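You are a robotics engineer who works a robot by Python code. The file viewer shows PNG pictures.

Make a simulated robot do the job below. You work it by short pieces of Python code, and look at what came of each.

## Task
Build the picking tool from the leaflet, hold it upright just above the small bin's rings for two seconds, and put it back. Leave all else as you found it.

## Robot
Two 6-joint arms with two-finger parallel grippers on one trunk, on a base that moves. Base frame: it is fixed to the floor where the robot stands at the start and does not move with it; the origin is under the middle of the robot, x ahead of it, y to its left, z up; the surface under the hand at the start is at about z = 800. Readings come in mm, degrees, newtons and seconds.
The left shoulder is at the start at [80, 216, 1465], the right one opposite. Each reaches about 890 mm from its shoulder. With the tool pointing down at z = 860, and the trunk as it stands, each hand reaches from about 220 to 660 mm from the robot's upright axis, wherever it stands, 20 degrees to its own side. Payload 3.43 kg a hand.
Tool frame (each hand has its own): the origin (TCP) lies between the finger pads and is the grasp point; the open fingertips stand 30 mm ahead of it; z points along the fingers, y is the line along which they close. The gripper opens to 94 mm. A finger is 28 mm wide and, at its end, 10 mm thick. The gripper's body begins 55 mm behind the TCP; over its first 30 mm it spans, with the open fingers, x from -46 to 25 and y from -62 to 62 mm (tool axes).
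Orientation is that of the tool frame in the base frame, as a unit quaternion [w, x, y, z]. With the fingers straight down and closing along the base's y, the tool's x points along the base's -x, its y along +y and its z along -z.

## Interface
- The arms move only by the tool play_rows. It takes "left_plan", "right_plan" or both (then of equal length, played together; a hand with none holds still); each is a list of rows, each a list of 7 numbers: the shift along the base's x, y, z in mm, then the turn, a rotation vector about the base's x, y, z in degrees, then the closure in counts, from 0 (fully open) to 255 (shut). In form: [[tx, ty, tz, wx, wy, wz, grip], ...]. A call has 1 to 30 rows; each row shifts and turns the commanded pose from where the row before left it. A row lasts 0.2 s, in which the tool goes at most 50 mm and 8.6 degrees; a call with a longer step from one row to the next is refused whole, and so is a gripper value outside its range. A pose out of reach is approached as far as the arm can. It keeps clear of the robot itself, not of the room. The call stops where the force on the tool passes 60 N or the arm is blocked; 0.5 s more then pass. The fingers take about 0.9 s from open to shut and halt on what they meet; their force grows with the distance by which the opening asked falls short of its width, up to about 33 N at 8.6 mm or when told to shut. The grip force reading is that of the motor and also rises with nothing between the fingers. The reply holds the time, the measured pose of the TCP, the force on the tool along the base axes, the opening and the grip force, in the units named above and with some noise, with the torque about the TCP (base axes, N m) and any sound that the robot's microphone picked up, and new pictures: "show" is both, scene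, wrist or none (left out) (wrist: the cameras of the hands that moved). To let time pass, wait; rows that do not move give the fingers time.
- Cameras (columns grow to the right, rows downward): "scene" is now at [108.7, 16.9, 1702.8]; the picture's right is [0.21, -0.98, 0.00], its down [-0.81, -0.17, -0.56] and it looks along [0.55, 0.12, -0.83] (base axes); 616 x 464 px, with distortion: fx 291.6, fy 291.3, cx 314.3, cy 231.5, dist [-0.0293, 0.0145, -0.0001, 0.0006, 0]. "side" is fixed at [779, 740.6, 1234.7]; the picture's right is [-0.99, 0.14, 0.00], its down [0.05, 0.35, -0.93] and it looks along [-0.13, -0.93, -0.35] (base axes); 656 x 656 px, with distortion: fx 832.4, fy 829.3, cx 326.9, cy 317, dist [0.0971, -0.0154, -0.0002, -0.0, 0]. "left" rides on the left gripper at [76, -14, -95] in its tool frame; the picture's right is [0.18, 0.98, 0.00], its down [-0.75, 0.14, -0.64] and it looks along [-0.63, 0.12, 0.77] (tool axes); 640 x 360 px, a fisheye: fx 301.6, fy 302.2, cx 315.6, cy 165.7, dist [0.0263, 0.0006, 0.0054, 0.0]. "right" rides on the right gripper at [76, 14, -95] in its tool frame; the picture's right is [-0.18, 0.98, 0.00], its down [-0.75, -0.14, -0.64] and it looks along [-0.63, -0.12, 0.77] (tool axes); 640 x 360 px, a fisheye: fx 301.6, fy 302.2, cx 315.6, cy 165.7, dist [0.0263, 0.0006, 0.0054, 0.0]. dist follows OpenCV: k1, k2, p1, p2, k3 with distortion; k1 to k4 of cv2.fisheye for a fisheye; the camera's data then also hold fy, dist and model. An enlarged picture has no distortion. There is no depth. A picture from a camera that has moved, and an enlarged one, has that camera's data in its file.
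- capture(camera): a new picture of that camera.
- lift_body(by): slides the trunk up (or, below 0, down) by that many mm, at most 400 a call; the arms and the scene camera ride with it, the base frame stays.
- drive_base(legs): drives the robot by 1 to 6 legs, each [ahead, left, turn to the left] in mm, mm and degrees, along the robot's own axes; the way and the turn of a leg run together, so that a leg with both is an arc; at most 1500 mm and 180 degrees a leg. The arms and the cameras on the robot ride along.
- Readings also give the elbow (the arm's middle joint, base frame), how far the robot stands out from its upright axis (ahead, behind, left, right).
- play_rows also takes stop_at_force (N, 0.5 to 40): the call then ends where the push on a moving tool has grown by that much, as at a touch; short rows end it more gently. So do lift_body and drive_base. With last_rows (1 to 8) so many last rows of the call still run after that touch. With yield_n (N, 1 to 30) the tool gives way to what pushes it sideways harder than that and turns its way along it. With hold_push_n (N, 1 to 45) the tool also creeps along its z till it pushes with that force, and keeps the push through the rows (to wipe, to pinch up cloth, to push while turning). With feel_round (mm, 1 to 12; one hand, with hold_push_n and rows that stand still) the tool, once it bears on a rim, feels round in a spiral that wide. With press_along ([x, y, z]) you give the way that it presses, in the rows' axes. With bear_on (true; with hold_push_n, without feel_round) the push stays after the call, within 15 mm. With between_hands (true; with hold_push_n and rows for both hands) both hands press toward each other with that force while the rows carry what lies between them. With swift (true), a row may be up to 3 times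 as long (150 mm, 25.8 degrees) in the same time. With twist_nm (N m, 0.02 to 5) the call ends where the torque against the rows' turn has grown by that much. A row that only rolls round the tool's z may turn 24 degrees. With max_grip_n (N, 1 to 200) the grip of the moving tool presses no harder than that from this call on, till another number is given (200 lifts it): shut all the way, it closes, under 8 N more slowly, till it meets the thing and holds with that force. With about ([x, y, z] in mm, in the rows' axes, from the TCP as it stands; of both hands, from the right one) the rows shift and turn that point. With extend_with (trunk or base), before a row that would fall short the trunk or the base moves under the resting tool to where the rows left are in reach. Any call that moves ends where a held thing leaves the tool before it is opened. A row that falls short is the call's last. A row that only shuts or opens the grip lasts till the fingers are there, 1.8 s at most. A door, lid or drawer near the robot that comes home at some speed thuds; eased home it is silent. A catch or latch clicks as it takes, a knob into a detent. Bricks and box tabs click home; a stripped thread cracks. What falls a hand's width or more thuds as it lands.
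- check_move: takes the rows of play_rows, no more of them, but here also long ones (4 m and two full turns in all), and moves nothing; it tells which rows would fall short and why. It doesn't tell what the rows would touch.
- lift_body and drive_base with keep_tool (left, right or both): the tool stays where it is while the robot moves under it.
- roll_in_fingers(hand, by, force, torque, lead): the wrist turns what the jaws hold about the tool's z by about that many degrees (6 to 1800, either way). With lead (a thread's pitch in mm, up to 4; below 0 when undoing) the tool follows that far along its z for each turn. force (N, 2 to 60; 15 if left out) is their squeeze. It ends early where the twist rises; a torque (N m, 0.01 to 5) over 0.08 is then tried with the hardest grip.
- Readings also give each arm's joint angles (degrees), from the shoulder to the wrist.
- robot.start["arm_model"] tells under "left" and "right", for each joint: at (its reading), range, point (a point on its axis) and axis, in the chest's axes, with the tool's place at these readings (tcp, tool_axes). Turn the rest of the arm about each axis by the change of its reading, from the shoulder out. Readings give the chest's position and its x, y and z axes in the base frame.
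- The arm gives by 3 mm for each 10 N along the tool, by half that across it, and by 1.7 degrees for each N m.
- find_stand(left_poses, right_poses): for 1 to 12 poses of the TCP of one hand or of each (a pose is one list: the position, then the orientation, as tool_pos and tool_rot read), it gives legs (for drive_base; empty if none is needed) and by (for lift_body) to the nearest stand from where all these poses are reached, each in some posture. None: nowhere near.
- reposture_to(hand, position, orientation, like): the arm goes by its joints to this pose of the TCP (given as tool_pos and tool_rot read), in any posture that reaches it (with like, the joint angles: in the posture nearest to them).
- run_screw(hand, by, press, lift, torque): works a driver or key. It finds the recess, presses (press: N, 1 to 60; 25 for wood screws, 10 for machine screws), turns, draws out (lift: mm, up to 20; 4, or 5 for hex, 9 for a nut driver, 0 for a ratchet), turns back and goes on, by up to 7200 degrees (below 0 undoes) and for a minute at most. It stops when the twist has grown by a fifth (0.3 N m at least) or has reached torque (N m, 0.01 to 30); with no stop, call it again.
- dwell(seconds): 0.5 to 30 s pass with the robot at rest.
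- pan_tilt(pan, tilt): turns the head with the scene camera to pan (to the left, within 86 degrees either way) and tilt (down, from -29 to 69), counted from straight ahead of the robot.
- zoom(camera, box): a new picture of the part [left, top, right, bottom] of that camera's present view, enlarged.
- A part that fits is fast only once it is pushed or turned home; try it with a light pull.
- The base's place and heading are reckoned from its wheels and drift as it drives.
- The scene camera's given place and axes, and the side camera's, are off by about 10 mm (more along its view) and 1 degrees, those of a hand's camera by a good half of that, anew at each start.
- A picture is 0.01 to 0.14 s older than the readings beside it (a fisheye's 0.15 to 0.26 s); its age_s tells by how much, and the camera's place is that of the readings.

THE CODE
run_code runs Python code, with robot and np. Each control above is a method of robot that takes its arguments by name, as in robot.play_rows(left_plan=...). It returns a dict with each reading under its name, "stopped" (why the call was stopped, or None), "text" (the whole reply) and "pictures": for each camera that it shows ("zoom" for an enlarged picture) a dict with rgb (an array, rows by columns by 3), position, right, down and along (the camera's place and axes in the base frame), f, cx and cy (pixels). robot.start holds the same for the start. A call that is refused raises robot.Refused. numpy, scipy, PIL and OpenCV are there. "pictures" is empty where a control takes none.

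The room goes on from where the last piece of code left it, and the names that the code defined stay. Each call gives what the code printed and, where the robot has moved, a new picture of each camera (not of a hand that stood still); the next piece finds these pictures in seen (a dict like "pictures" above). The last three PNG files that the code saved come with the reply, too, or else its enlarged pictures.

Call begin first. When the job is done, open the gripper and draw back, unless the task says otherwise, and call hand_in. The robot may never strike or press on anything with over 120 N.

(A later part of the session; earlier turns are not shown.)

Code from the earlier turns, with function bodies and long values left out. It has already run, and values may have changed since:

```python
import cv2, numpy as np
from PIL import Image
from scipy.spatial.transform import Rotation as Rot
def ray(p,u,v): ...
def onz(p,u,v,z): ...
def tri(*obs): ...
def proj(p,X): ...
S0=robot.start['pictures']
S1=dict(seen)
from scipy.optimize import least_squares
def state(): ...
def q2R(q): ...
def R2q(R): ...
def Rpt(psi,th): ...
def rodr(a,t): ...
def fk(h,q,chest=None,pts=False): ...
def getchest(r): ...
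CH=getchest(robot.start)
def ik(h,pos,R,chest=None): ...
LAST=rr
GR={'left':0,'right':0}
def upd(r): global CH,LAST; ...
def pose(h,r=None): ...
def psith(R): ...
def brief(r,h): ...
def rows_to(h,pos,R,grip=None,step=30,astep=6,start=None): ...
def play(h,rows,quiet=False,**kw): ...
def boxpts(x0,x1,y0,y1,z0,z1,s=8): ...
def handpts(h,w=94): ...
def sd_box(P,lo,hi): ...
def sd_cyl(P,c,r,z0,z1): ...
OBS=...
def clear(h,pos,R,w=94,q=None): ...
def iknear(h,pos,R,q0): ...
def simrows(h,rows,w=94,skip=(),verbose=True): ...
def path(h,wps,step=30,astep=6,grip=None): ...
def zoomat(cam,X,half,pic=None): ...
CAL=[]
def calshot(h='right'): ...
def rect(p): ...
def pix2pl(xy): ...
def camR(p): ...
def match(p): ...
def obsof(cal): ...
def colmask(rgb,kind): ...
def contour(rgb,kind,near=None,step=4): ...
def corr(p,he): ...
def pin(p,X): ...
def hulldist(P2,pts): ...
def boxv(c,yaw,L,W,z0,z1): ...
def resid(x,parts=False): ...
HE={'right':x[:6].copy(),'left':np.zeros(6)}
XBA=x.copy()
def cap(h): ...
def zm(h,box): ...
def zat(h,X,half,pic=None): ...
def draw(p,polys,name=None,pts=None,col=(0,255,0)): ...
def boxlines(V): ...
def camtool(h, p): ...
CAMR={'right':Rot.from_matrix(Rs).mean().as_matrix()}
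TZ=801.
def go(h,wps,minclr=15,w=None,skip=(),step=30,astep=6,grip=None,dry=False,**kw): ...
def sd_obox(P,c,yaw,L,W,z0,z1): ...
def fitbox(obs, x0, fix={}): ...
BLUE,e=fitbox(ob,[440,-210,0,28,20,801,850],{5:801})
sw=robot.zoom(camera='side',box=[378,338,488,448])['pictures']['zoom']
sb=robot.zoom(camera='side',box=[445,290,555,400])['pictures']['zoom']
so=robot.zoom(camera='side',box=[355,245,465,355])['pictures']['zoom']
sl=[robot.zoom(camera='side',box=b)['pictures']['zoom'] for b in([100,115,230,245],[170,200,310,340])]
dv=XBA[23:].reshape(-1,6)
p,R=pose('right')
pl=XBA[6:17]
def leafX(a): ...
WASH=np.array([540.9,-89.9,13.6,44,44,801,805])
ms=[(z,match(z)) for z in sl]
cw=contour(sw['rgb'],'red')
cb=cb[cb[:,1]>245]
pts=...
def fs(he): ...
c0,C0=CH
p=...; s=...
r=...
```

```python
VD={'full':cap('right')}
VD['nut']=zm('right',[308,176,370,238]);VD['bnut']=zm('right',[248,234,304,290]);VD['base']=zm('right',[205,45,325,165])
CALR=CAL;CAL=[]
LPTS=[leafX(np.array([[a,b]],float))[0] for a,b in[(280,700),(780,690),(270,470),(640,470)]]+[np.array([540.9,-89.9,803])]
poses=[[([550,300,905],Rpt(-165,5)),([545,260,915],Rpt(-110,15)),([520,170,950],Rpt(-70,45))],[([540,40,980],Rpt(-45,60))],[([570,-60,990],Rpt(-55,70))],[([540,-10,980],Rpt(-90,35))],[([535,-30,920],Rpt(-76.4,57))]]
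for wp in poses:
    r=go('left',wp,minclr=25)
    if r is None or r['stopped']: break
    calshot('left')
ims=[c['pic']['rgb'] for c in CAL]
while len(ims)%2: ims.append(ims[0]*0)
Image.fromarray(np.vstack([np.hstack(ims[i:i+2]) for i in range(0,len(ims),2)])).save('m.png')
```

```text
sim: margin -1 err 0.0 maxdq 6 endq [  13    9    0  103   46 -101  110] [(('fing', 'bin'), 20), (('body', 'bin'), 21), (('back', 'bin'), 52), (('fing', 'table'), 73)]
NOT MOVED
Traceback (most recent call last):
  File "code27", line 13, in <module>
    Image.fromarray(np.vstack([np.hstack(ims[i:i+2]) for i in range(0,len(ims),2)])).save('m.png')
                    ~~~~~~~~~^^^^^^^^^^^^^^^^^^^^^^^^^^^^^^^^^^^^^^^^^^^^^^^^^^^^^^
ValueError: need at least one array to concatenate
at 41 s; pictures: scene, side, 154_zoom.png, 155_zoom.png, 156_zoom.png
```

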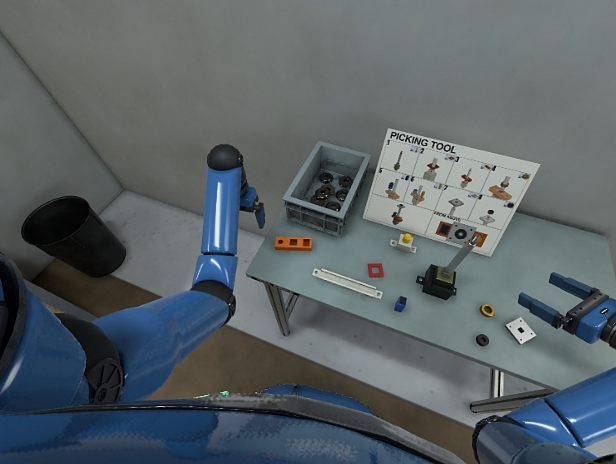

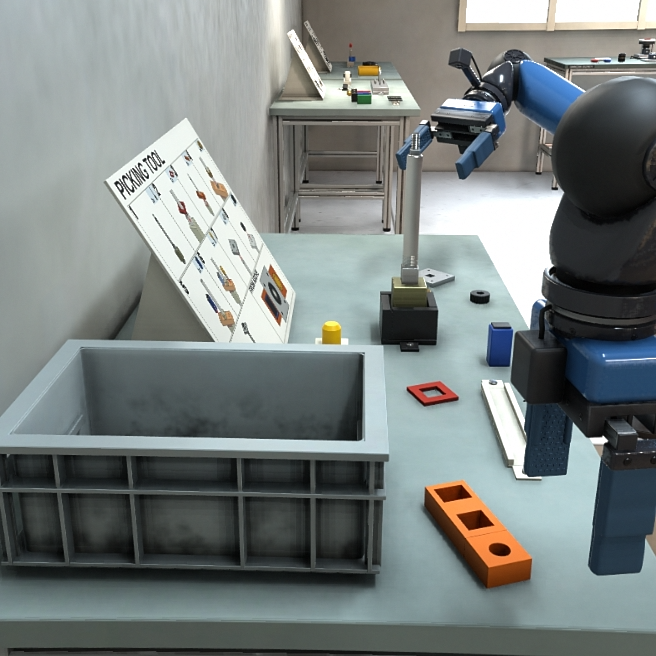

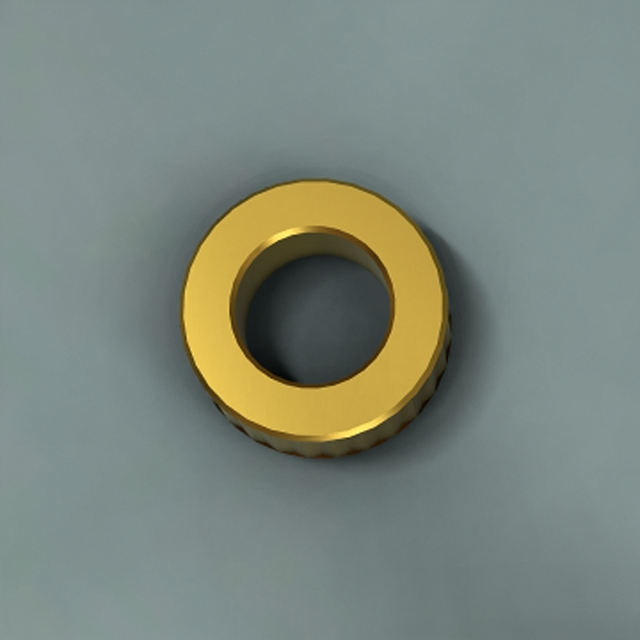

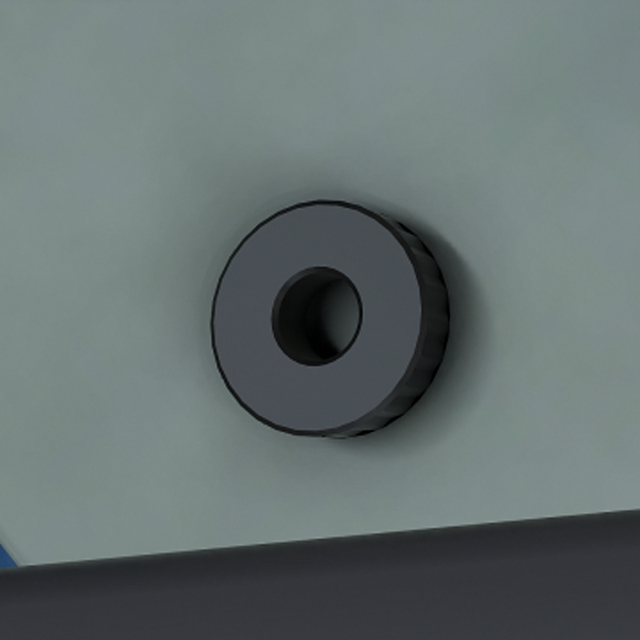

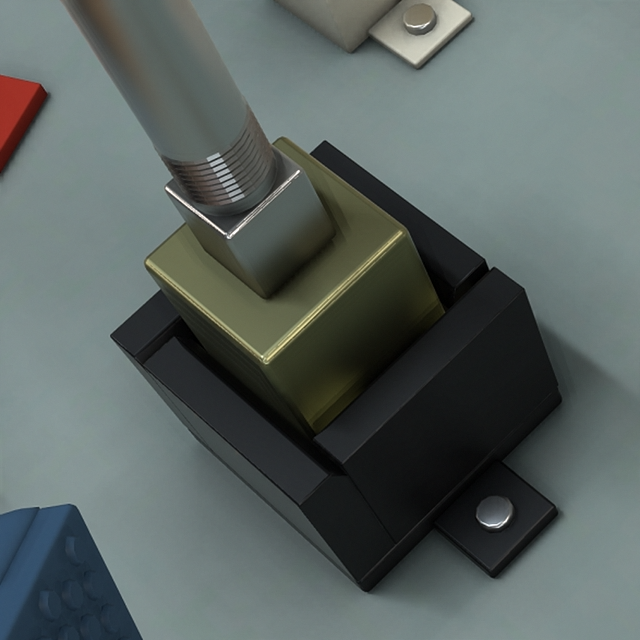

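```python
sd=corr(S0['side'],HE['side']);r1=corr(S1['right'],HE['right']);r6=corr(CALR[6]['pic'],HE['right'])
b1=tri((sd,383,345),(r1,319,97),(r6,402,181));b2=tri((sd,388,455),(r1,537,111),(r6,585,169));print(b1,b2,onz(sd,69,340,b1[0][2]))
a=b1[0];b=b2[0];c=onz(sd,69,340,a[2])
BINC=(b+c)[:2]/2;BINYAW=np.degrees(np.arctan2(*(c-a)[1::-1]));BINL=np.linalg.norm(c-a);BINW=np.linalg.norm(b-a);BINZ=a[2];print(BINC,BINYAW,BINL,BINW,BINZ)
OBS['bin']=lambda P:sd_obox(P,BINC,BINYAW,BINL+4,BINW+4,TZ,BINZ+2)
go('left',[([550,310,915],Rpt(180,-10)),([535,260,915],Rpt(-100,20)),([520,170,950],Rpt(-70,45))],minclr=25,dry=True)
go('left',[([550,310,900],Rpt(180,0)),([535,260,900],Rpt(-90,10)),([520,170,950],Rpt(-70,45))],minclr=25,dry=True)
```

```text
(array([623.5 ,  28.69, 915.82]), array([2.2 , 3.88, 3.78])) (array([661.19, 225.79, 918.33]), array([0.59, 1.28, 0.73])) [918.04 -28.13 915.82]
[789.61  98.83] -10.91867522417485 299.96459948753954 200.69425541565425 915.8199458193349
  sim: margin -1 err 0.0 maxdq 6 endq [  13    9    0  103   46 -101  110] [(('fing', 'bin'), 62), (('fing', 'table'), 78), (('body', 'bin'), 82), (('back', 'bin'), 115)]
NOT MOVED
  sim: margin 3 err 0.0 maxdq 6 endq [  13    9    0  103   46 -101  110] [(('fing', 'bin'), 62), (('fing', 'table'), 66), (('body', 'bin'), 67), (('back', 'bin'), 95)]
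at 41 s; pictures: scene, side
```

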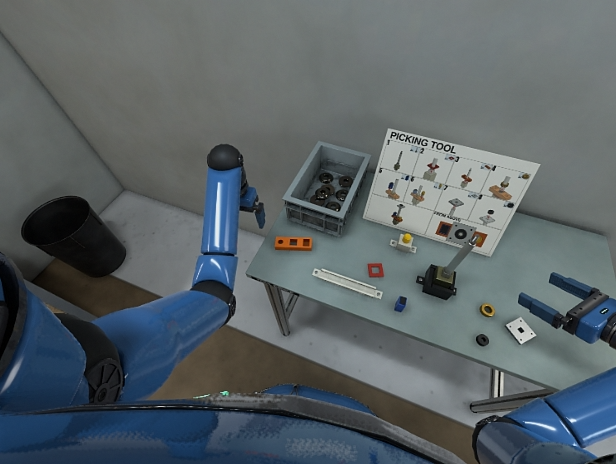

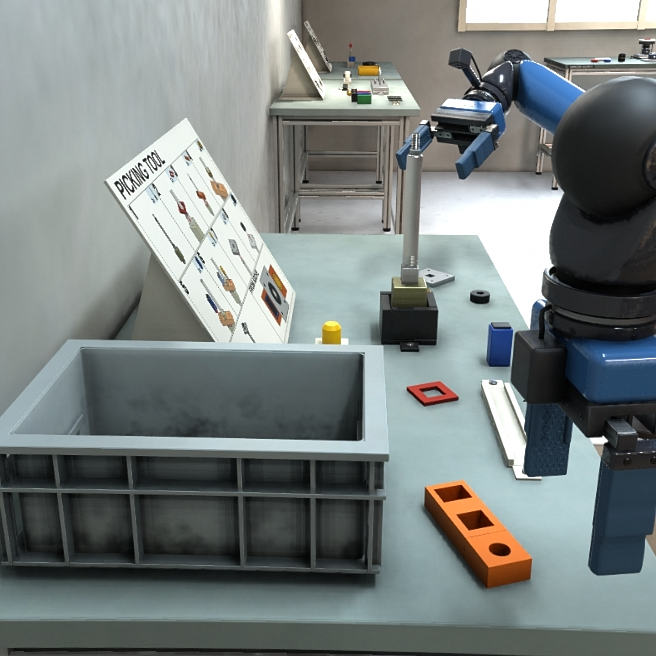

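```python
poses[0]=[([550,310,900],Rpt(180,0)),([535,260,900],Rpt(-90,10)),([520,170,950],Rpt(-70,45))]
for wp in poses:
    r=go('left',wp,minclr=25)
    if r is None or r['stopped']: break
    calshot('left')
ims=[c['pic']['rgb'] for c in CAL]
while len(ims)%2: ims.append(ims[0]*0)
Image.fromarray(np.vstack([np.hstack(ims[i:i+2]) for i in range(0,len(ims),2)])).save('m.png')
```

```text
sim: margin 3 err 0.0 maxdq 6 endq [  13    9    0  103   46 -101  110] [(('fing', 'bin'), 62), (('fing', 'table'), 66), (('body', 'bin'), 67), (('back', 'bin'), 95)]
t=46.4 left pos [519.7 169.8 949.5] psi,th,roll [-69.89  45.18  -0.01] F [0.0, 0.1, 0.4] T [-0.03, 0.0, -0.01] w 94.2 gf 0.2 q [13.3, 8.7, 0.0, 102.9, 45.7, -100.4, 110.2] stop: None
  sim: margin 21 err 0.0 maxdq 8 endq [ -8  -1   0 113  36 -62 141] [(('fing', 'bin'), 49), (('body', 'bin'), 116), (('fing', 'table'), 123), (('back', 'bin'), 149)]
t=48.6 left pos [541.6  42.1 982.1] psi,th,roll [-44.88  59.82  -0.05] F [-0.1, 0.8, 0.9] T [0.0, -0.01, 0.03] w 94.2 gf 0.0 q [-8.4, -1.1, 0.0, 113.0, 35.3, -62.7, 141.6] stop: None
  sim: margin 32 err 0.0 maxdq 4 endq [-17   7   0  99  47 -52 131] [(('fing', 'bin'), 44), (('body', 'bin'), 62), (('back', 'bin'), 90), (('fing', 'pinholder'), 137)]
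t=50.6 left pos [570.7 -60.8 986.9] psi,th,roll [-54.86  70.11   0.23] F [1.1, -0.4, -0.4] T [-0.01, 0.03, -0.03] w 94.2 gf 0.0 q [-17.3, 7.3, 0.0, 98.0, 47.7, -51.1, 130.8] stop: None
  sim: margin 11 err 0.0 maxdq 7 endq [ -13   22    0   94   35 -104  115] [(('fing', 'bin'), 57), (('body', 'bin'), 63), (('back', 'bin'), 91), (('fing', 'pinholder'), 141)]
t=53.4 left pos [538.8 -10.9 979.6] psi,th,roll [-89.97  35.05   0.18] F [-0.3, 0.3, 0.7] T [-0.01, -0.03, -0.02] w 94.2 gf 0.1 q [-13.3, 22.0, 0.0, 93.8, 35.3, -103.8, 115.7] stop: None
  sim: margin 16 err 0.0 maxdq 6 endq [-11  10   0  89  52 -76 112] [(('fing', 'bin'), 35), (('body', 'bin'), 44), (('back', 'bin'), 73), (('fing', 'table'), 91)]
t=55.5 left pos [534.6 -28.9 918.7] psi,th,roll [-76.14  56.77  -0.18] F [-0.6, 0.5, -0.2] T [0.0, 0.01, 0.02] w 94.2 gf 0.1 q [-10.7, 10.4, 0.0, 89.2, 52.0, -75.3, 111.8] stop: None
at 56 s; pictures: scene, left, side, m.png
```

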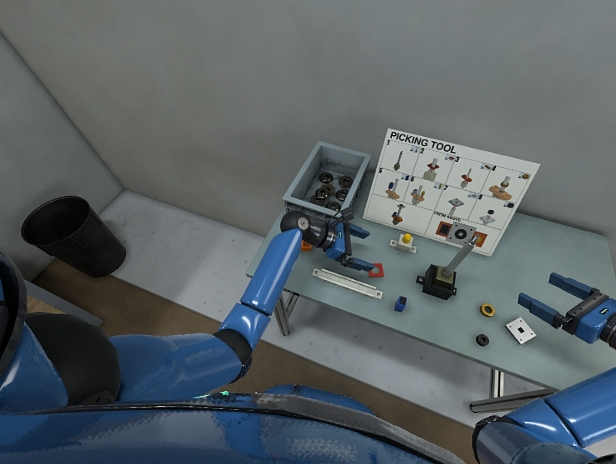

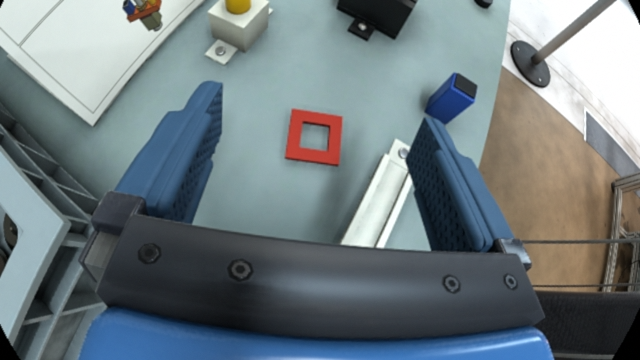

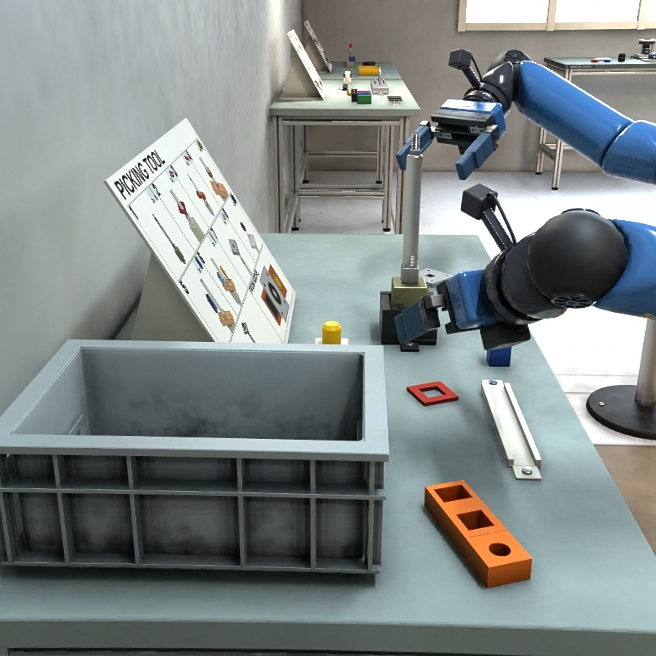

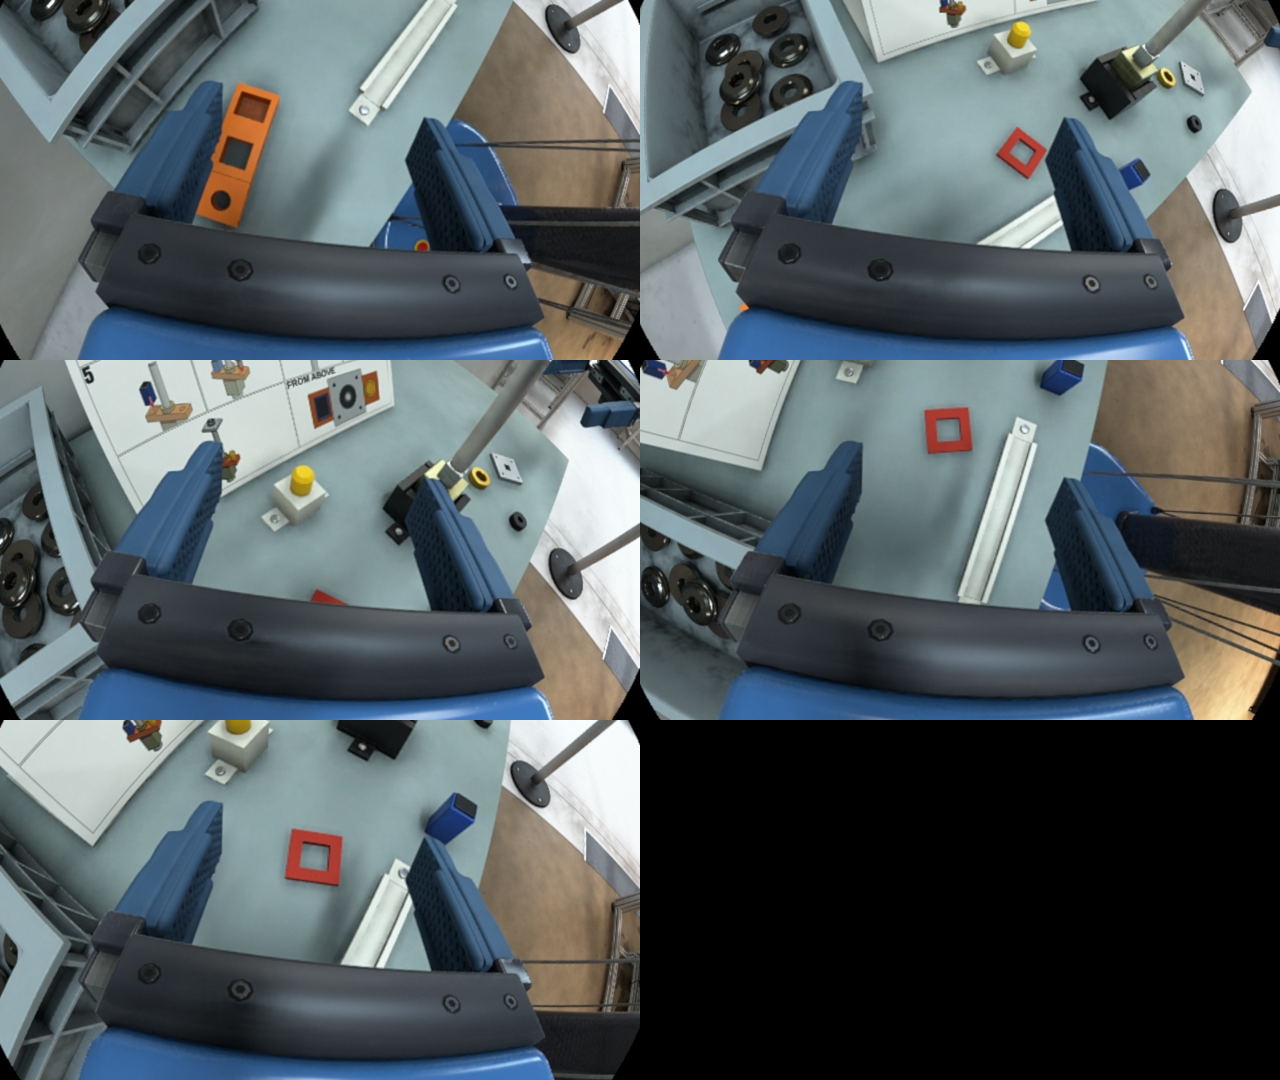

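```python
CALL=CAL
CAMR['left']=Rot.from_matrix([pose('left',c['r'])[1].T@camR(c['pic']) for c in CALL]).mean().as_matrix()
MNT={'right':np.array([76,14,-95.]),'left':np.array([76,-14,-95.])}
ALL=CALR+CALL
OB=obsof(ALL);print([(i,len(a)) for i,z,a,b in OB])
WC=[]
for i,c in enumerate(ALL):
    if i in(0,8,10): continue
    z=c['zs'][-1];ct=contour(z['rgb'],'red',pin(z,[540.9,-89.9,803])[0]);WC.append((i,z,ct))
n=len(ALL)
SHIFT=[]
for c in ALL:
    p,R=pose(c['h'],c['r']);pf,Rf=fk(c['h'],c['r'][c['h']+'_joint angles'],getchest(c['r']))
    d=(p+R@MNT[c['h']]-c['pic']['position'])/2
    SHIFT.append(np.r_[camR(c['pic']).T@d,0,0,0])
def resid2(x,parts=False):
    hes={'right':x[:6],'left':x[23:29]};pl=x[6:17];w=x[17:23];dv=x[29:].reshape(n,6)
    r1=[];r2=[]
    for i,z,a,b in OB:
        q=corr(z,hes[ALL[i]['h']]+dv[i]+SHIFT[i]);s=(a-[550,450])/500
        X=pix2pl(a)+pl[:3]+s[:,:1]*pl[3:6]+s[:,1:]*pl[6:9]
        X0=pix2pl(np.array([[550,450.]]))[0]+pl[:3]
        X=X0+(X-X0)/(1+s@pl[9:11]/100)[:,None]
        c=(X-q['position'])@camR(q);d=np.linalg.norm(c,axis=1)[:,None]
        r1.append(((c/d-b)*d).ravel())
    for i,z,ct in WC:
        q=corr(z,hes[ALL[i]['h']]+dv[i]+SHIFT[i]);V=boxv(w[:2],w[2],w[3],w[3],w[4],w[4]+w[5])
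        r2.append((hulldist(pin(q,V),ct)+.5)/z['f']*np.linalg.norm(V[0]-q['position']))
    if parts: return r1,r2
    return np.r_[np.concatenate(r1)/.25,np.concatenate(r2)/.3,(dv/[.4,.4,.4,.06,.06,.06]).ravel(),x[:6]/[5,5,5,.6,.6,.6],x[23:29]/[5,5,5,.6,.6,.6]]
x0=np.zeros(29+6*n);x0[:23]=XBA[:23]
s=least_squares(resid2,x0,loss='soft_l1',x_scale='jac',max_nfev=40)
x=s.x;print('heR',x[:6],'heL',x[23:29]);print('washer',x[17:23]);print(x[29:].reshape(n,6))
r1,r2=resid2(x,True);print([round(float(np.std(a)),2) for a in r1],[round(float(np.median(np.abs(a))),2) for a in r2])
sdv=np.sqrt(np.diag(np.linalg.inv(s.jac.T@s.jac)));print(sdv[:6],sdv[23:29],sdv[17:23])
HE['right']=x[:6].copy();HE['left']=x[23:29].copy();XBA2=x.copy();pl=x[6:17]
ims=[]
for box in ([150,65,270,185],[370,100,490,220]):
    z=camtool('left',zm('left',box));L=[]
    for s_ in(1,-1):
        L+=[np.array([[14,47*s_,-30],[14,47*s_,30],[-14,47*s_,30],[-14,47*s_,-30]]),np.array([[14,47*s_,30],[14,57*s_,30],[14,57*s_,0]])]
    ims.append(draw(z,L))
Image.fromarray(np.hstack(ims)).save('f.png');print(z['position'])
```

```text
[(0, 41), (0, 44), (0, 16), (1, 41), (1, 30), (1, 37), (1, 131), (2, 26), (2, 10), (3, 37), (3, 7), (4, 35), (4, 52), (4, 51), (5, 18), (5, 4), (6, 34), (6, 7), (7, 5), (9, 11), (9, 10), (10, 19), (10, 30), (10, 39), (10, 33), (11, 15), (12, 14)]
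heR [-0.15 -9.    1.99  0.47 -0.13  0.05] heL [-2.21 -0.67  2.98  0.17 -0.01  0.14]
washer [540.08 -90.13  13.6   44.03 801.83   3.73]
[[ 0.27 -0.27  0.7   0.03 -0.05  0.  ]
 [ 0.6  -0.35 -0.02  0.04  0.03 -0.02]
 [-0.46  0.7  -0.89 -0.06 -0.07  0.01]
 [-0.41 -0.05 -0.14  0.    0.06  0.01]
 [ 0.08 -0.1   0.68  0.02 -0.01 -0.03]
 [-0.76 -0.05  0.1  -0.01  0.03  0.09]
 [ 0.5   0.01 -0.37 -0.   -0.02 -0.08]
 [-0.    0.47  0.01 -0.03  0.02  0.01]
 [-0.   -0.    0.    0.   -0.    0.  ]
 [ 0.47 -0.87  0.1   0.06 -0.    0.02]
 [ 0.06  0.4   0.03 -0.09 -0.03  0.01]
 [-1.07 -0.25  0.08  0.02 -0.01 -0.02]
 [ 0.    0.4  -0.21 -0.01  0.04 -0.01]]
[0.04, 0.05, 0.05, 0.09, 0.03, 0.07, 0.09, 0.03, 0.04, 0.04, 0.03, 0.04, 0.04, 0.04, 0.04, 0.1, 0.05, 0.05, 0.03, 0.05, 0.06, 0.04, 0.04, 0.04, 0.03, 0.04, 0.03] [0.13, 0.1, 0.06, 0.07, 0.07, 0.06, 0.06, 0.04, 0.07, 0.05]
[0.55 0.48 1.15 0.06 0.05 0.11] [0.78 0.52 1.02 0.1  0.06 0.11] [0.67 0.45 0.12 0.19 1.29 0.1 ]
[ 74.22 -15.91 -92.28]
at 56 s; pictures: f.png
```

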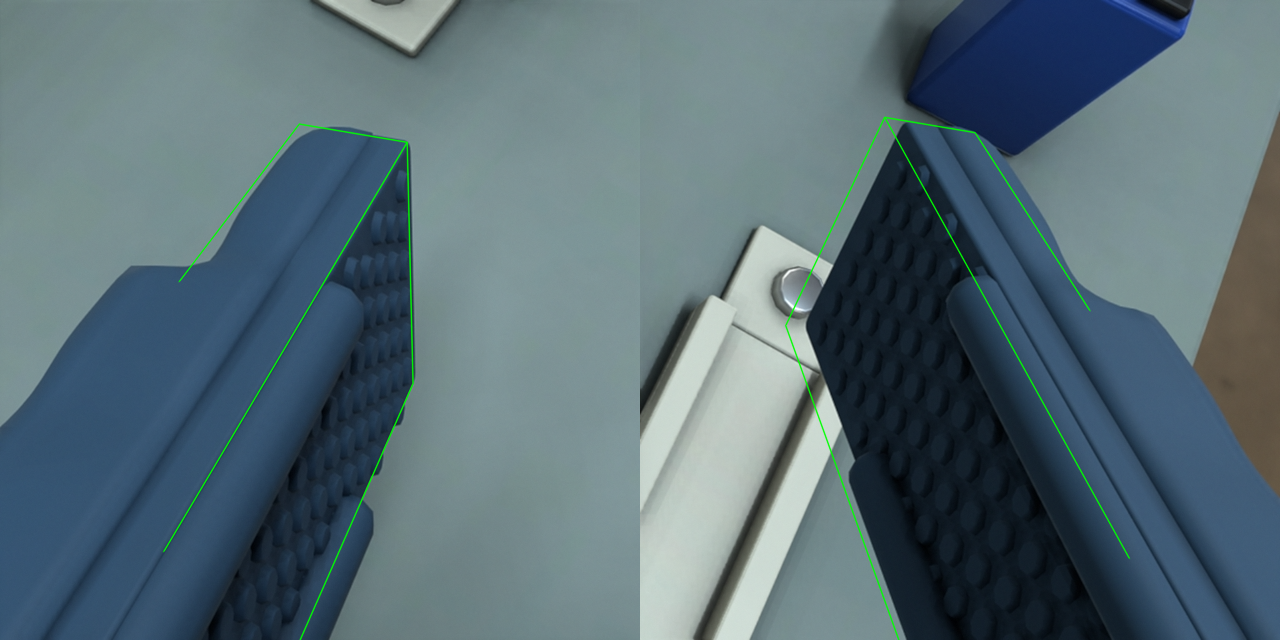

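```python
FO=[]
for h,box,s_,up,lo in[('left',[150,65,270,185],-1,(408,142),(413,383)),('left',[370,100,490,220],1,(265,123),(166,326)),('right',[150,120,270,240],-1,(366,116),(463,310)),('right',[380,85,500,205],1,(166,154),(158,368))]:
    z=robot.zoom(camera=h,box=box)['pictures']['zoom'];b={k:z[k] for k in('f','cx','cy')};b['position']=MNT[h];b['right'],b['down'],b['along']=CAMR[h].T
    FO.append((h,b,s_,up,lo))
def resid3(x):
    g=x[-3:];hes={'right':x[:6],'left':x[23:29]};o_=[]
    for h,b,s_,up,lo in FO:
        q=corr(b,hes[h]);yy=s_*(g[1]+(0.1 if h=='left' else 0))
        o_.append(((pin(q,[[g[0],yy,g[2]],[-g[0],yy,g[2]]])-[up,lo])/q['f']*145).ravel())
    return np.r_[resid2(x[:-3]),np.concatenate(o_)/.25,(g[2]-30)/1]
s=least_squares(resid3,np.r_[XBA2,13,47.5,30],loss='soft_l1',x_scale='jac',max_nfev=40)
x=s.x;print('heR',x[:6],'heL',x[23:29]);print('washer',x[17:23],'finger',x[-3:]);print(s.fun[-17:]*.25)
HE['right']=x[:6].copy();HE['left']=x[23:29].copy();XBA3=x.copy();pl=x[6:17]
WASH=np.array([x[17],x[18],x[19],44,44,x[21],x[21]+4])
Image.fromarray(np.zeros((8,8,3),np.uint8)).save('f.png')
```

```text
heR [ 0.37 -9.59  2.64  0.46 -0.13  0.06] heL [-3.38 -0.42  3.83  0.19 -0.    0.15]
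washer [540.87 -90.13  13.6   44.16 800.19   3.74] finger [13.58 47.44 29.06]
[-0.02  0.27  0.05 -0.18 -0.06 -0.05 -0.09  0.02 -0.06 -0.12 -0.08 -0.03  0.   -0.08  0.09  0.15 -0.24]
at 56 s; pictures: f.png
```

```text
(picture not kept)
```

```python
TZ=800.
BP={}
def settle(h,t=0.5):
    r=upd(robot.dwell(seconds=t));pic=robot.capture(camera=h)['pictures'][h]
    p,R=pose(h);Rc=camR(pic);U,_,V=np.linalg.svd(Rc);R2=(U@V)@CAMR[h].T
    R=Rot.from_matrix([R,R2]).mean().as_matrix()
    p2=pic['position']-R@MNT[h]
    BP[h]=((p+p2)/2,R,pic)
    return BP[h][:2]
def wcam(h,z):
    p,R=BP[h][:2];b=dict(z);b['position']=p+R@MNT[h];b['right'],b['down'],b['along']=(R@CAMR[h]).T
    return corr(b,HE[h])
def full(h): return wcam(h,BP[h][2])
def zw(h,X,half):
    u,v=proj(full(h),X)[0];half=int(half)
    u=int(np.clip(u,half,640-half));v=int(np.clip(v,half,360-half))
    return wcam(h,robot.zoom(camera=h,box=[u-half,v-half,u+half,v+half])['pictures']['zoom'])
def zs(X,half):
    u,v=proj(corr(S0['side'],HE['side']),X)[0];half=int(half);u=int(np.clip(u,half,656-half));v=int(np.clip(v,half,656-half))
    return corr(robot.zoom(camera='side',box=[u-half,v-half,u+half,v+half])['pictures']['zoom'],HE['side'])
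def g4w(w): return int(round(np.clip((94-w)/94*255,0,255)))
def grip(h,c,**kw): return play(h,[[0,0,0,0,0,0,c]]*2,**kw)
def udir(psi): return np.array([np.cos(np.radians(psi)),np.sin(np.radians(psi)),0])
def fine(h,pos,R,tol=.5,n=3,**kw):
    for i in range(n):
        p,Rm=settle(h)
        e=np.array(pos)-p;a=np.degrees(Rot.from_matrix(R@Rm.T).magnitude())
        if np.linalg.norm(e)<tol and a<.25: break
        r=play(h,rows_to(h,pos,R,start=(p,Rm),step=10,astep=2),quiet=True,**kw)
        if r['stopped']: break
    else: p,Rm=settle(h)
    print('fine',h,p,psith(Rm),'err',np.array(pos)-p)
    return p,Rm
def show(name,*ims):
    ims=[i['rgb'] if isinstance(i,dict) else i for i in ims];H=max(i.shape[0] for i in ims)
    Image.fromarray(np.hstack([np.pad(i,((0,H-i.shape[0]),(0,0),(0,0))) for i in ims])).save(name)
TH=55
def corner(th): t=np.radians(th);return 30*np.sin(t)-14*np.cos(t),30*np.cos(t)+14*np.sin(t)
ch,cv_=corner(TH);print(ch,cv_)
psi=WASH[2]-90;Rw=Rpt(psi,TH)
PW=np.r_[WASH[:2],TZ+cv_]-udir(psi)*(ch+2)
grip('left',g4w(62))
r=go('left',[(PW+[0,0,25],Rw)],minclr=15)
fine('left',PW+[0,0,25],Rw)
z=zw('left',[*WASH[:2],802],75)
b,e=fitbox([(z,contour(z['rgb'],'red'))],WASH,{3:44,4:44,5:800.2,6:804});print(b,e)
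show('a.png',draw(z,boxlines(boxv(WASH[:2],*WASH[2:]))),zs([540,-70,820],70))
```

```text
16.54449121975511 28.675421710577268
t=57.2 left pos [535.5 -30.  919.1] psi,th,roll [-76.41  56.82  -0.03] F [-0.4, -0.1, -0.2] T [0.01, -0.01, -0.04] w 62.2 gf 0.0 q [-10.8, 10.5, 0.0, 89.2, 51.8, -75.6, 111.9] stop: None
  sim: margin 43 err 0.0 maxdq 5 endq [-16  13   0  75  52 -64 107] [(('fing', 'table'), 25), (('body', 'bin'), 38), (('body', 'table'), 48), (('fing', 'bin'), 52)]
t=58.4 left pos [536.7 -73.3 853.1] psi,th,roll [-76.6   55.04  -0.07] F [-0.1, -0.1, 0.3] T [0.0, 0.01, -0.01] w 62.2 gf 0.1 q [-16.6, 13.4, 0.0, 74.3, 51.8, -64.3, 106.4] stop: None
fine left [536.86 -72.21 854.27] [-75.92  55.04  -0.13] err [-0.35  0.11 -0.6 ]
[540.97 -90.36  13.78  44.    44.   800.2  804.  ] 0.06940097360830917
at 62 s; pictures: scene, left, side, a.png
```

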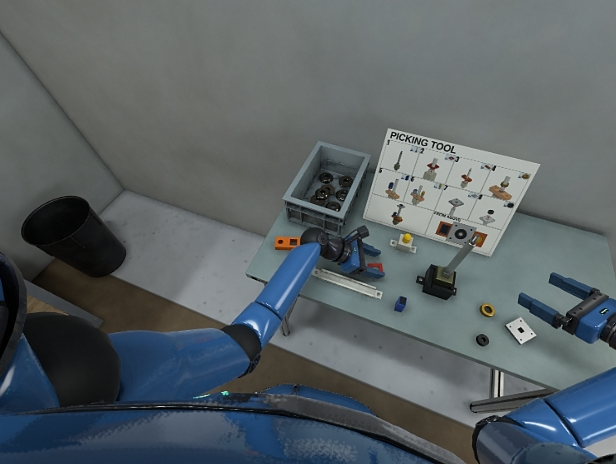

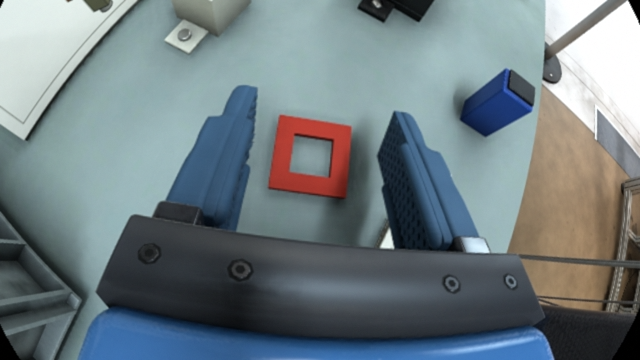

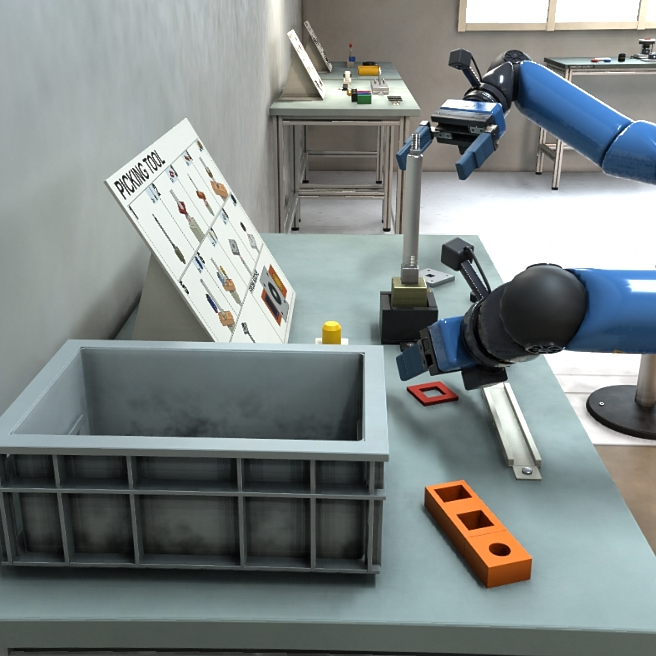

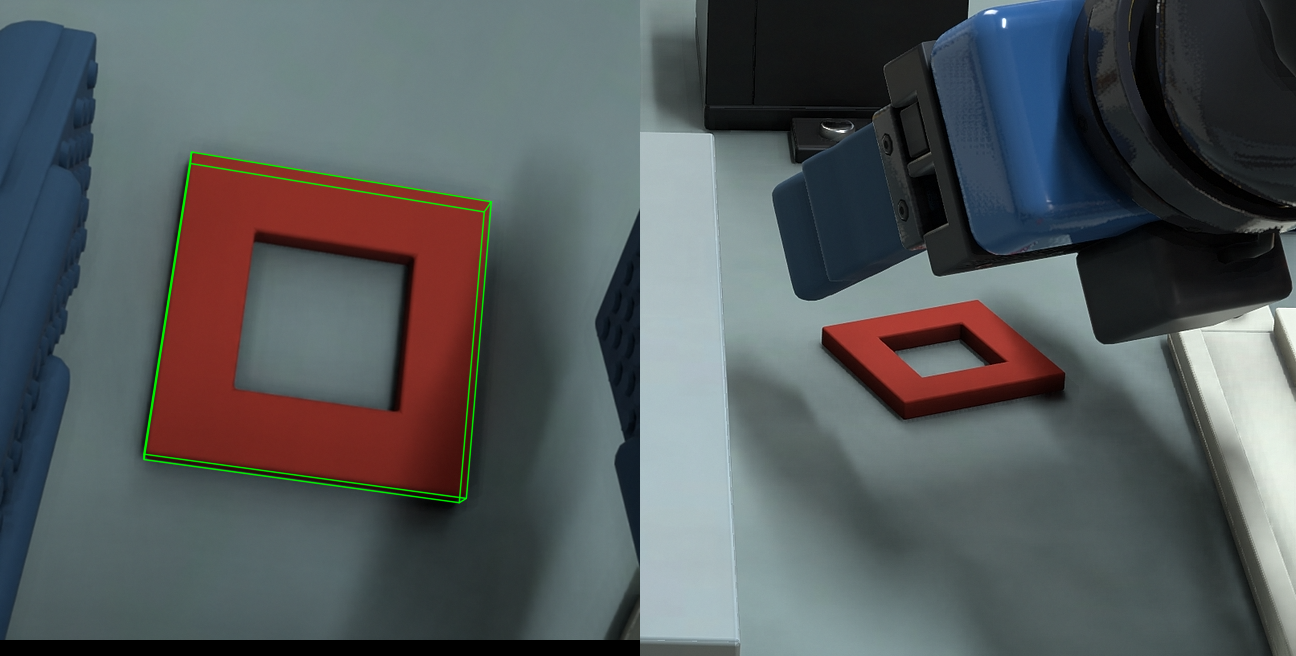

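```python
def onplane(p,u,v,P0,n):
    o_,d=ray(p,u,v);return o_+d*((np.array(P0)-o_)@n)/(d@n)
sd=corr(S0['side'],HE['side']);p0,R0=pose('left',robot.start)
for yy in(-25,0,25):
    print(yy,[R0.T@(onplane(sd,u,v,p0+[0,yy,0],np.array([0,1.,0]))-p0) for u,v in[(527,225),(529,168),(545,240)]])
sd1=corr(S1['side'],HE['side']);p1=np.array([603.6,35.2,1036.8])
for yy in(-25,0,25):
    print(yy,[R0.T@(onplane(sd1,u,v,p1+[0,yy,0],np.array([0,1.,0]))-p1) for u,v in[(360,150),(362,116),(366,160)]])
print([R0.T@(onplane(sd1,u,v,p1+[0,14,0],np.array([0,1.,0]))-p1) for u,v in[(541,92),(524,73),(504,92),(522,112)]])
p,R=BP['left'][:2];z=zs([540,-70,820],70)
for xx in(-50,-55,-60,-65): print(xx,R.T@(onplane(z,1102-640,343,p+R[:,0]*xx,R[:,0])-p),R.T@(onplane(z,1290-640,298,p+R[:,0]*xx,R[:,0])-p))
Image.fromarray(S0['side']['rgb'][100:430,480:656]).resize((528,990),Image.LANCZOS).save('a.png')
```

```text
-25 [array([-40.62, -25.  , -58.52]), array([-42.73, -25.  , -91.42]), array([-28.95, -25.  , -49.09])]
0 [array([-50.54,   0.  , -65.51]), array([-52.53,   0.  , -96.57]), array([-39.52,   0.  , -56.6 ])]
25 [array([-60.46,  25.  , -72.5 ]), array([ -62.33,   25.  , -101.73]), array([-50.09,  25.  , -64.12])]
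-25 [array([-42.71, -25.  , -61.5 ]), array([-41.5 , -25.  , -90.56]), array([-37.18, -25.  , -52.62])]
0 [array([-47.16,   0.  , -65.96]), array([-45.98,   0.  , -94.01]), array([-41.82,   0.  , -57.39])]
25 [array([-51.6 ,  25.  , -70.42]), array([-50.47,  25.  , -97.47]), array([-46.45,  25.  , -62.15])]
[array([ 101.22,   14.  , -111.86]), array([  85.16,   14.  , -127.17]), array([  69.7,   14. , -112.6]), array([ 86.64,  14.  , -96.18])]
-50 [ -50.    -48.64 -123.42] [ -50.    -17.7  -144.91]
-55 [ -55.    -79.97 -179.87] [ -55.    -51.58 -199.59]
-60 [ -60.   -111.3  -236.32] [ -60.    -85.47 -254.27]
-65 [ -65.   -142.63 -292.77] [ -65.   -119.35 -308.95]
at 62 s; pictures: a.png
```

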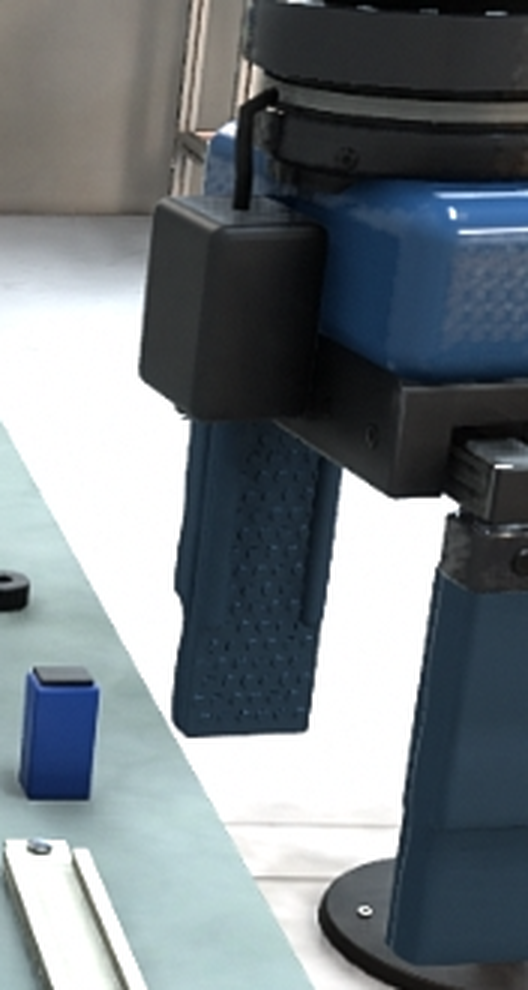

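```python
fine('left',PW+[0,0,5],Rw)
r=play('left',[[0,0,-1,0,0,0,GR['left']]]*8,stop_at_force=3)
p,R=settle('left');print(p,psith(R),LAST['left_wrist_force'],LAST['left_ft_torque'],'expected z',PW[2])
show('a.png',zw('left',[*WASH[:2],802],100),zs([540,-80,805],55))
```

```text
fine left [536.69 -72.65 833.24] [-76.17  55.35   0.03] err [-0.19  0.54  0.44]
t=67.9 left pos [535.8 -73.9 829.1] psi,th,roll [-76.16  55.43   0.02] F [0.8, 0.4, 1.3] T [0.02, -0.06, 0.01] w 61.9 gf 0.1 q [-16.7, 14.0, 0.0, 68.8, 54.3, -60.8, 102.1] stop: stopped in row 8 (left hand): the force on the tool changed by as much as was asked; the commanded pose now lies on the row's line, as far along as the tool got
   > stopped in row 8 (left hand): the force on the tool changed by as much as was asked; the commanded pose now lies on the row's line, as far along as the tool got
[536.44 -74.33 828.65] [-76.04  55.39  -0.  ] [0.6, -0.9, 1.2] [-0.01, -0.04, 0.0] expected z 828.6754217105772
at 68 s; pictures: scene, left, side, a.png
```

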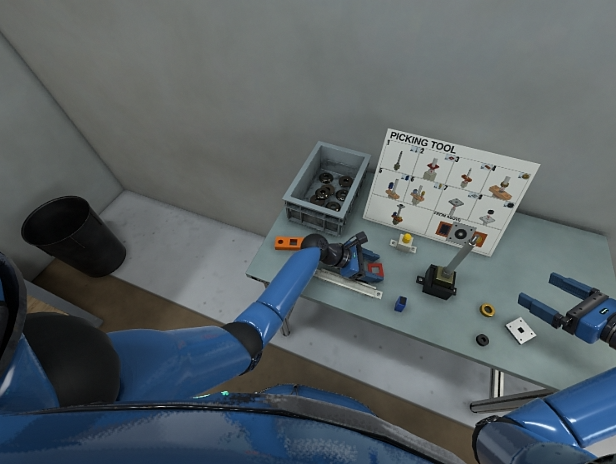

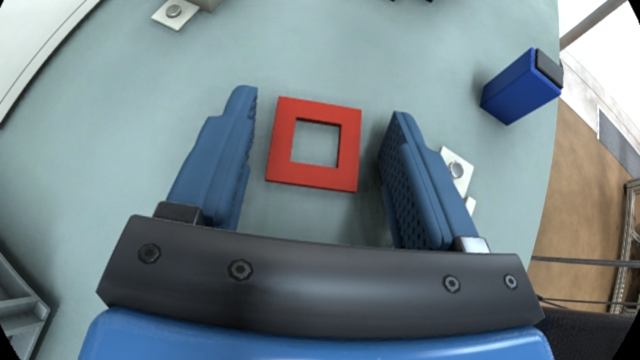

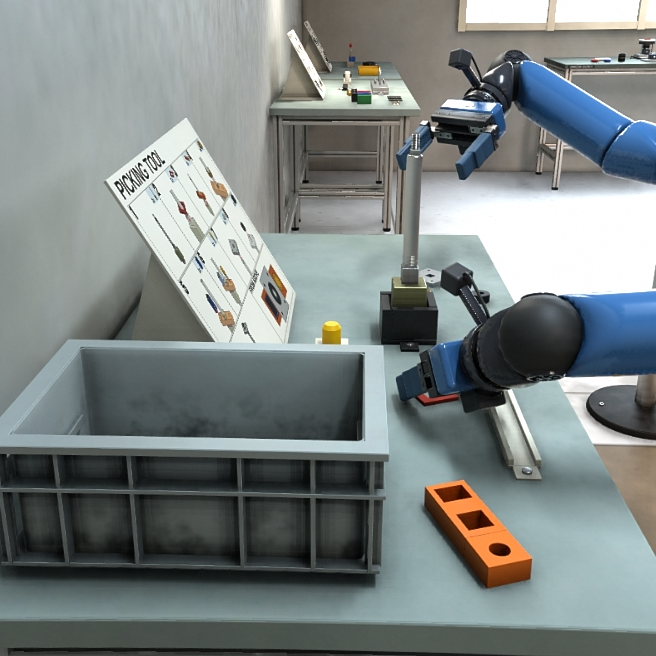

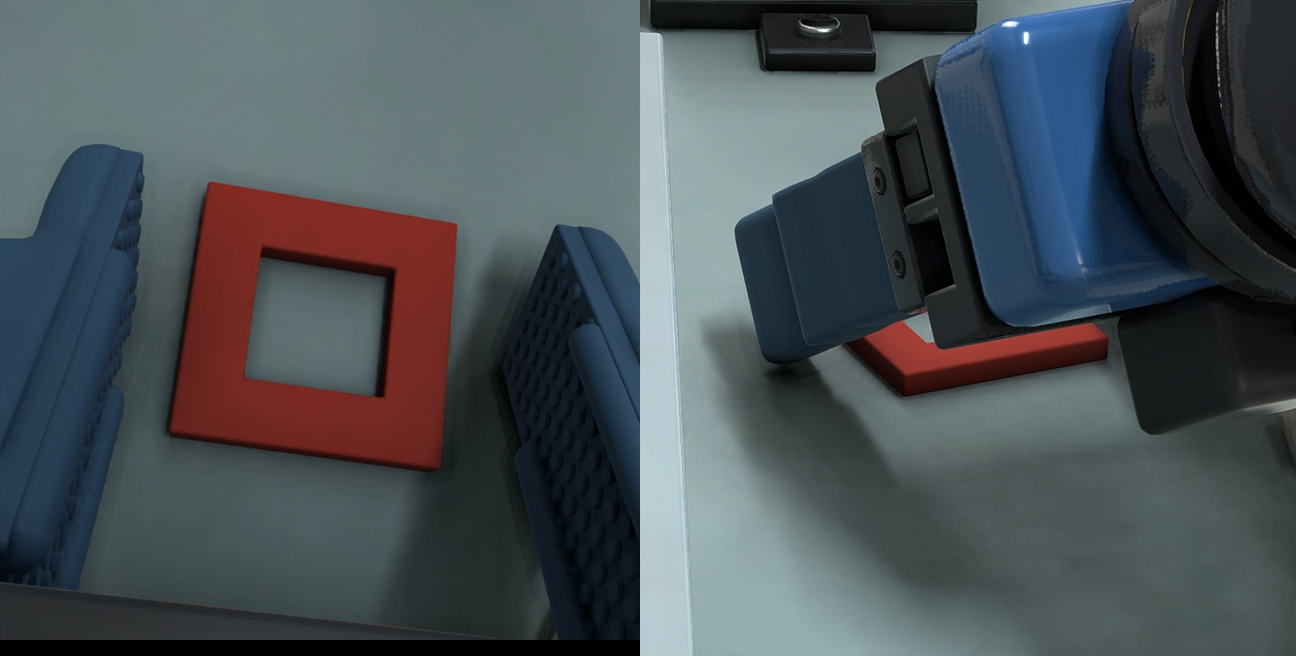

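```python
r=grip('left',255,max_grip_n=18)
r=play('left',[[0,0,2,0,0,0,255]]*3+[[0,0,6,0,0,0,255]]*3)
p,R=settle('left')
z=zw('left',p+udir(psi)*17-[0,0,27],75)
show('a.png',z,zs(p+udir(psi)*17-[0,0,27],55))
```

```text
t=70.1 left pos [535.6 -73.8 829.2] psi,th,roll [-76.05  55.18  -0.04] F [0.2, -0.4, 2.1] T [-0.04, 0.01, 0.01] w 43.3 gf 16.4 q [-16.8, 13.9, 0.0, 69.0, 53.9, -60.8, 102.5] stop: None
t=71.6 left pos [535.9 -72.2 853.6] psi,th,roll [-76.02  55.06   0.05] F [0.1, 0.3, -0.6] T [-0.02, 0.01, 0.0] w 43.3 gf 16.7 q [-16.7, 12.9, 0.0, 75.0, 51.8, -63.9, 106.9] stop: None
at 72 s; pictures: scene, left, side, a.png
```

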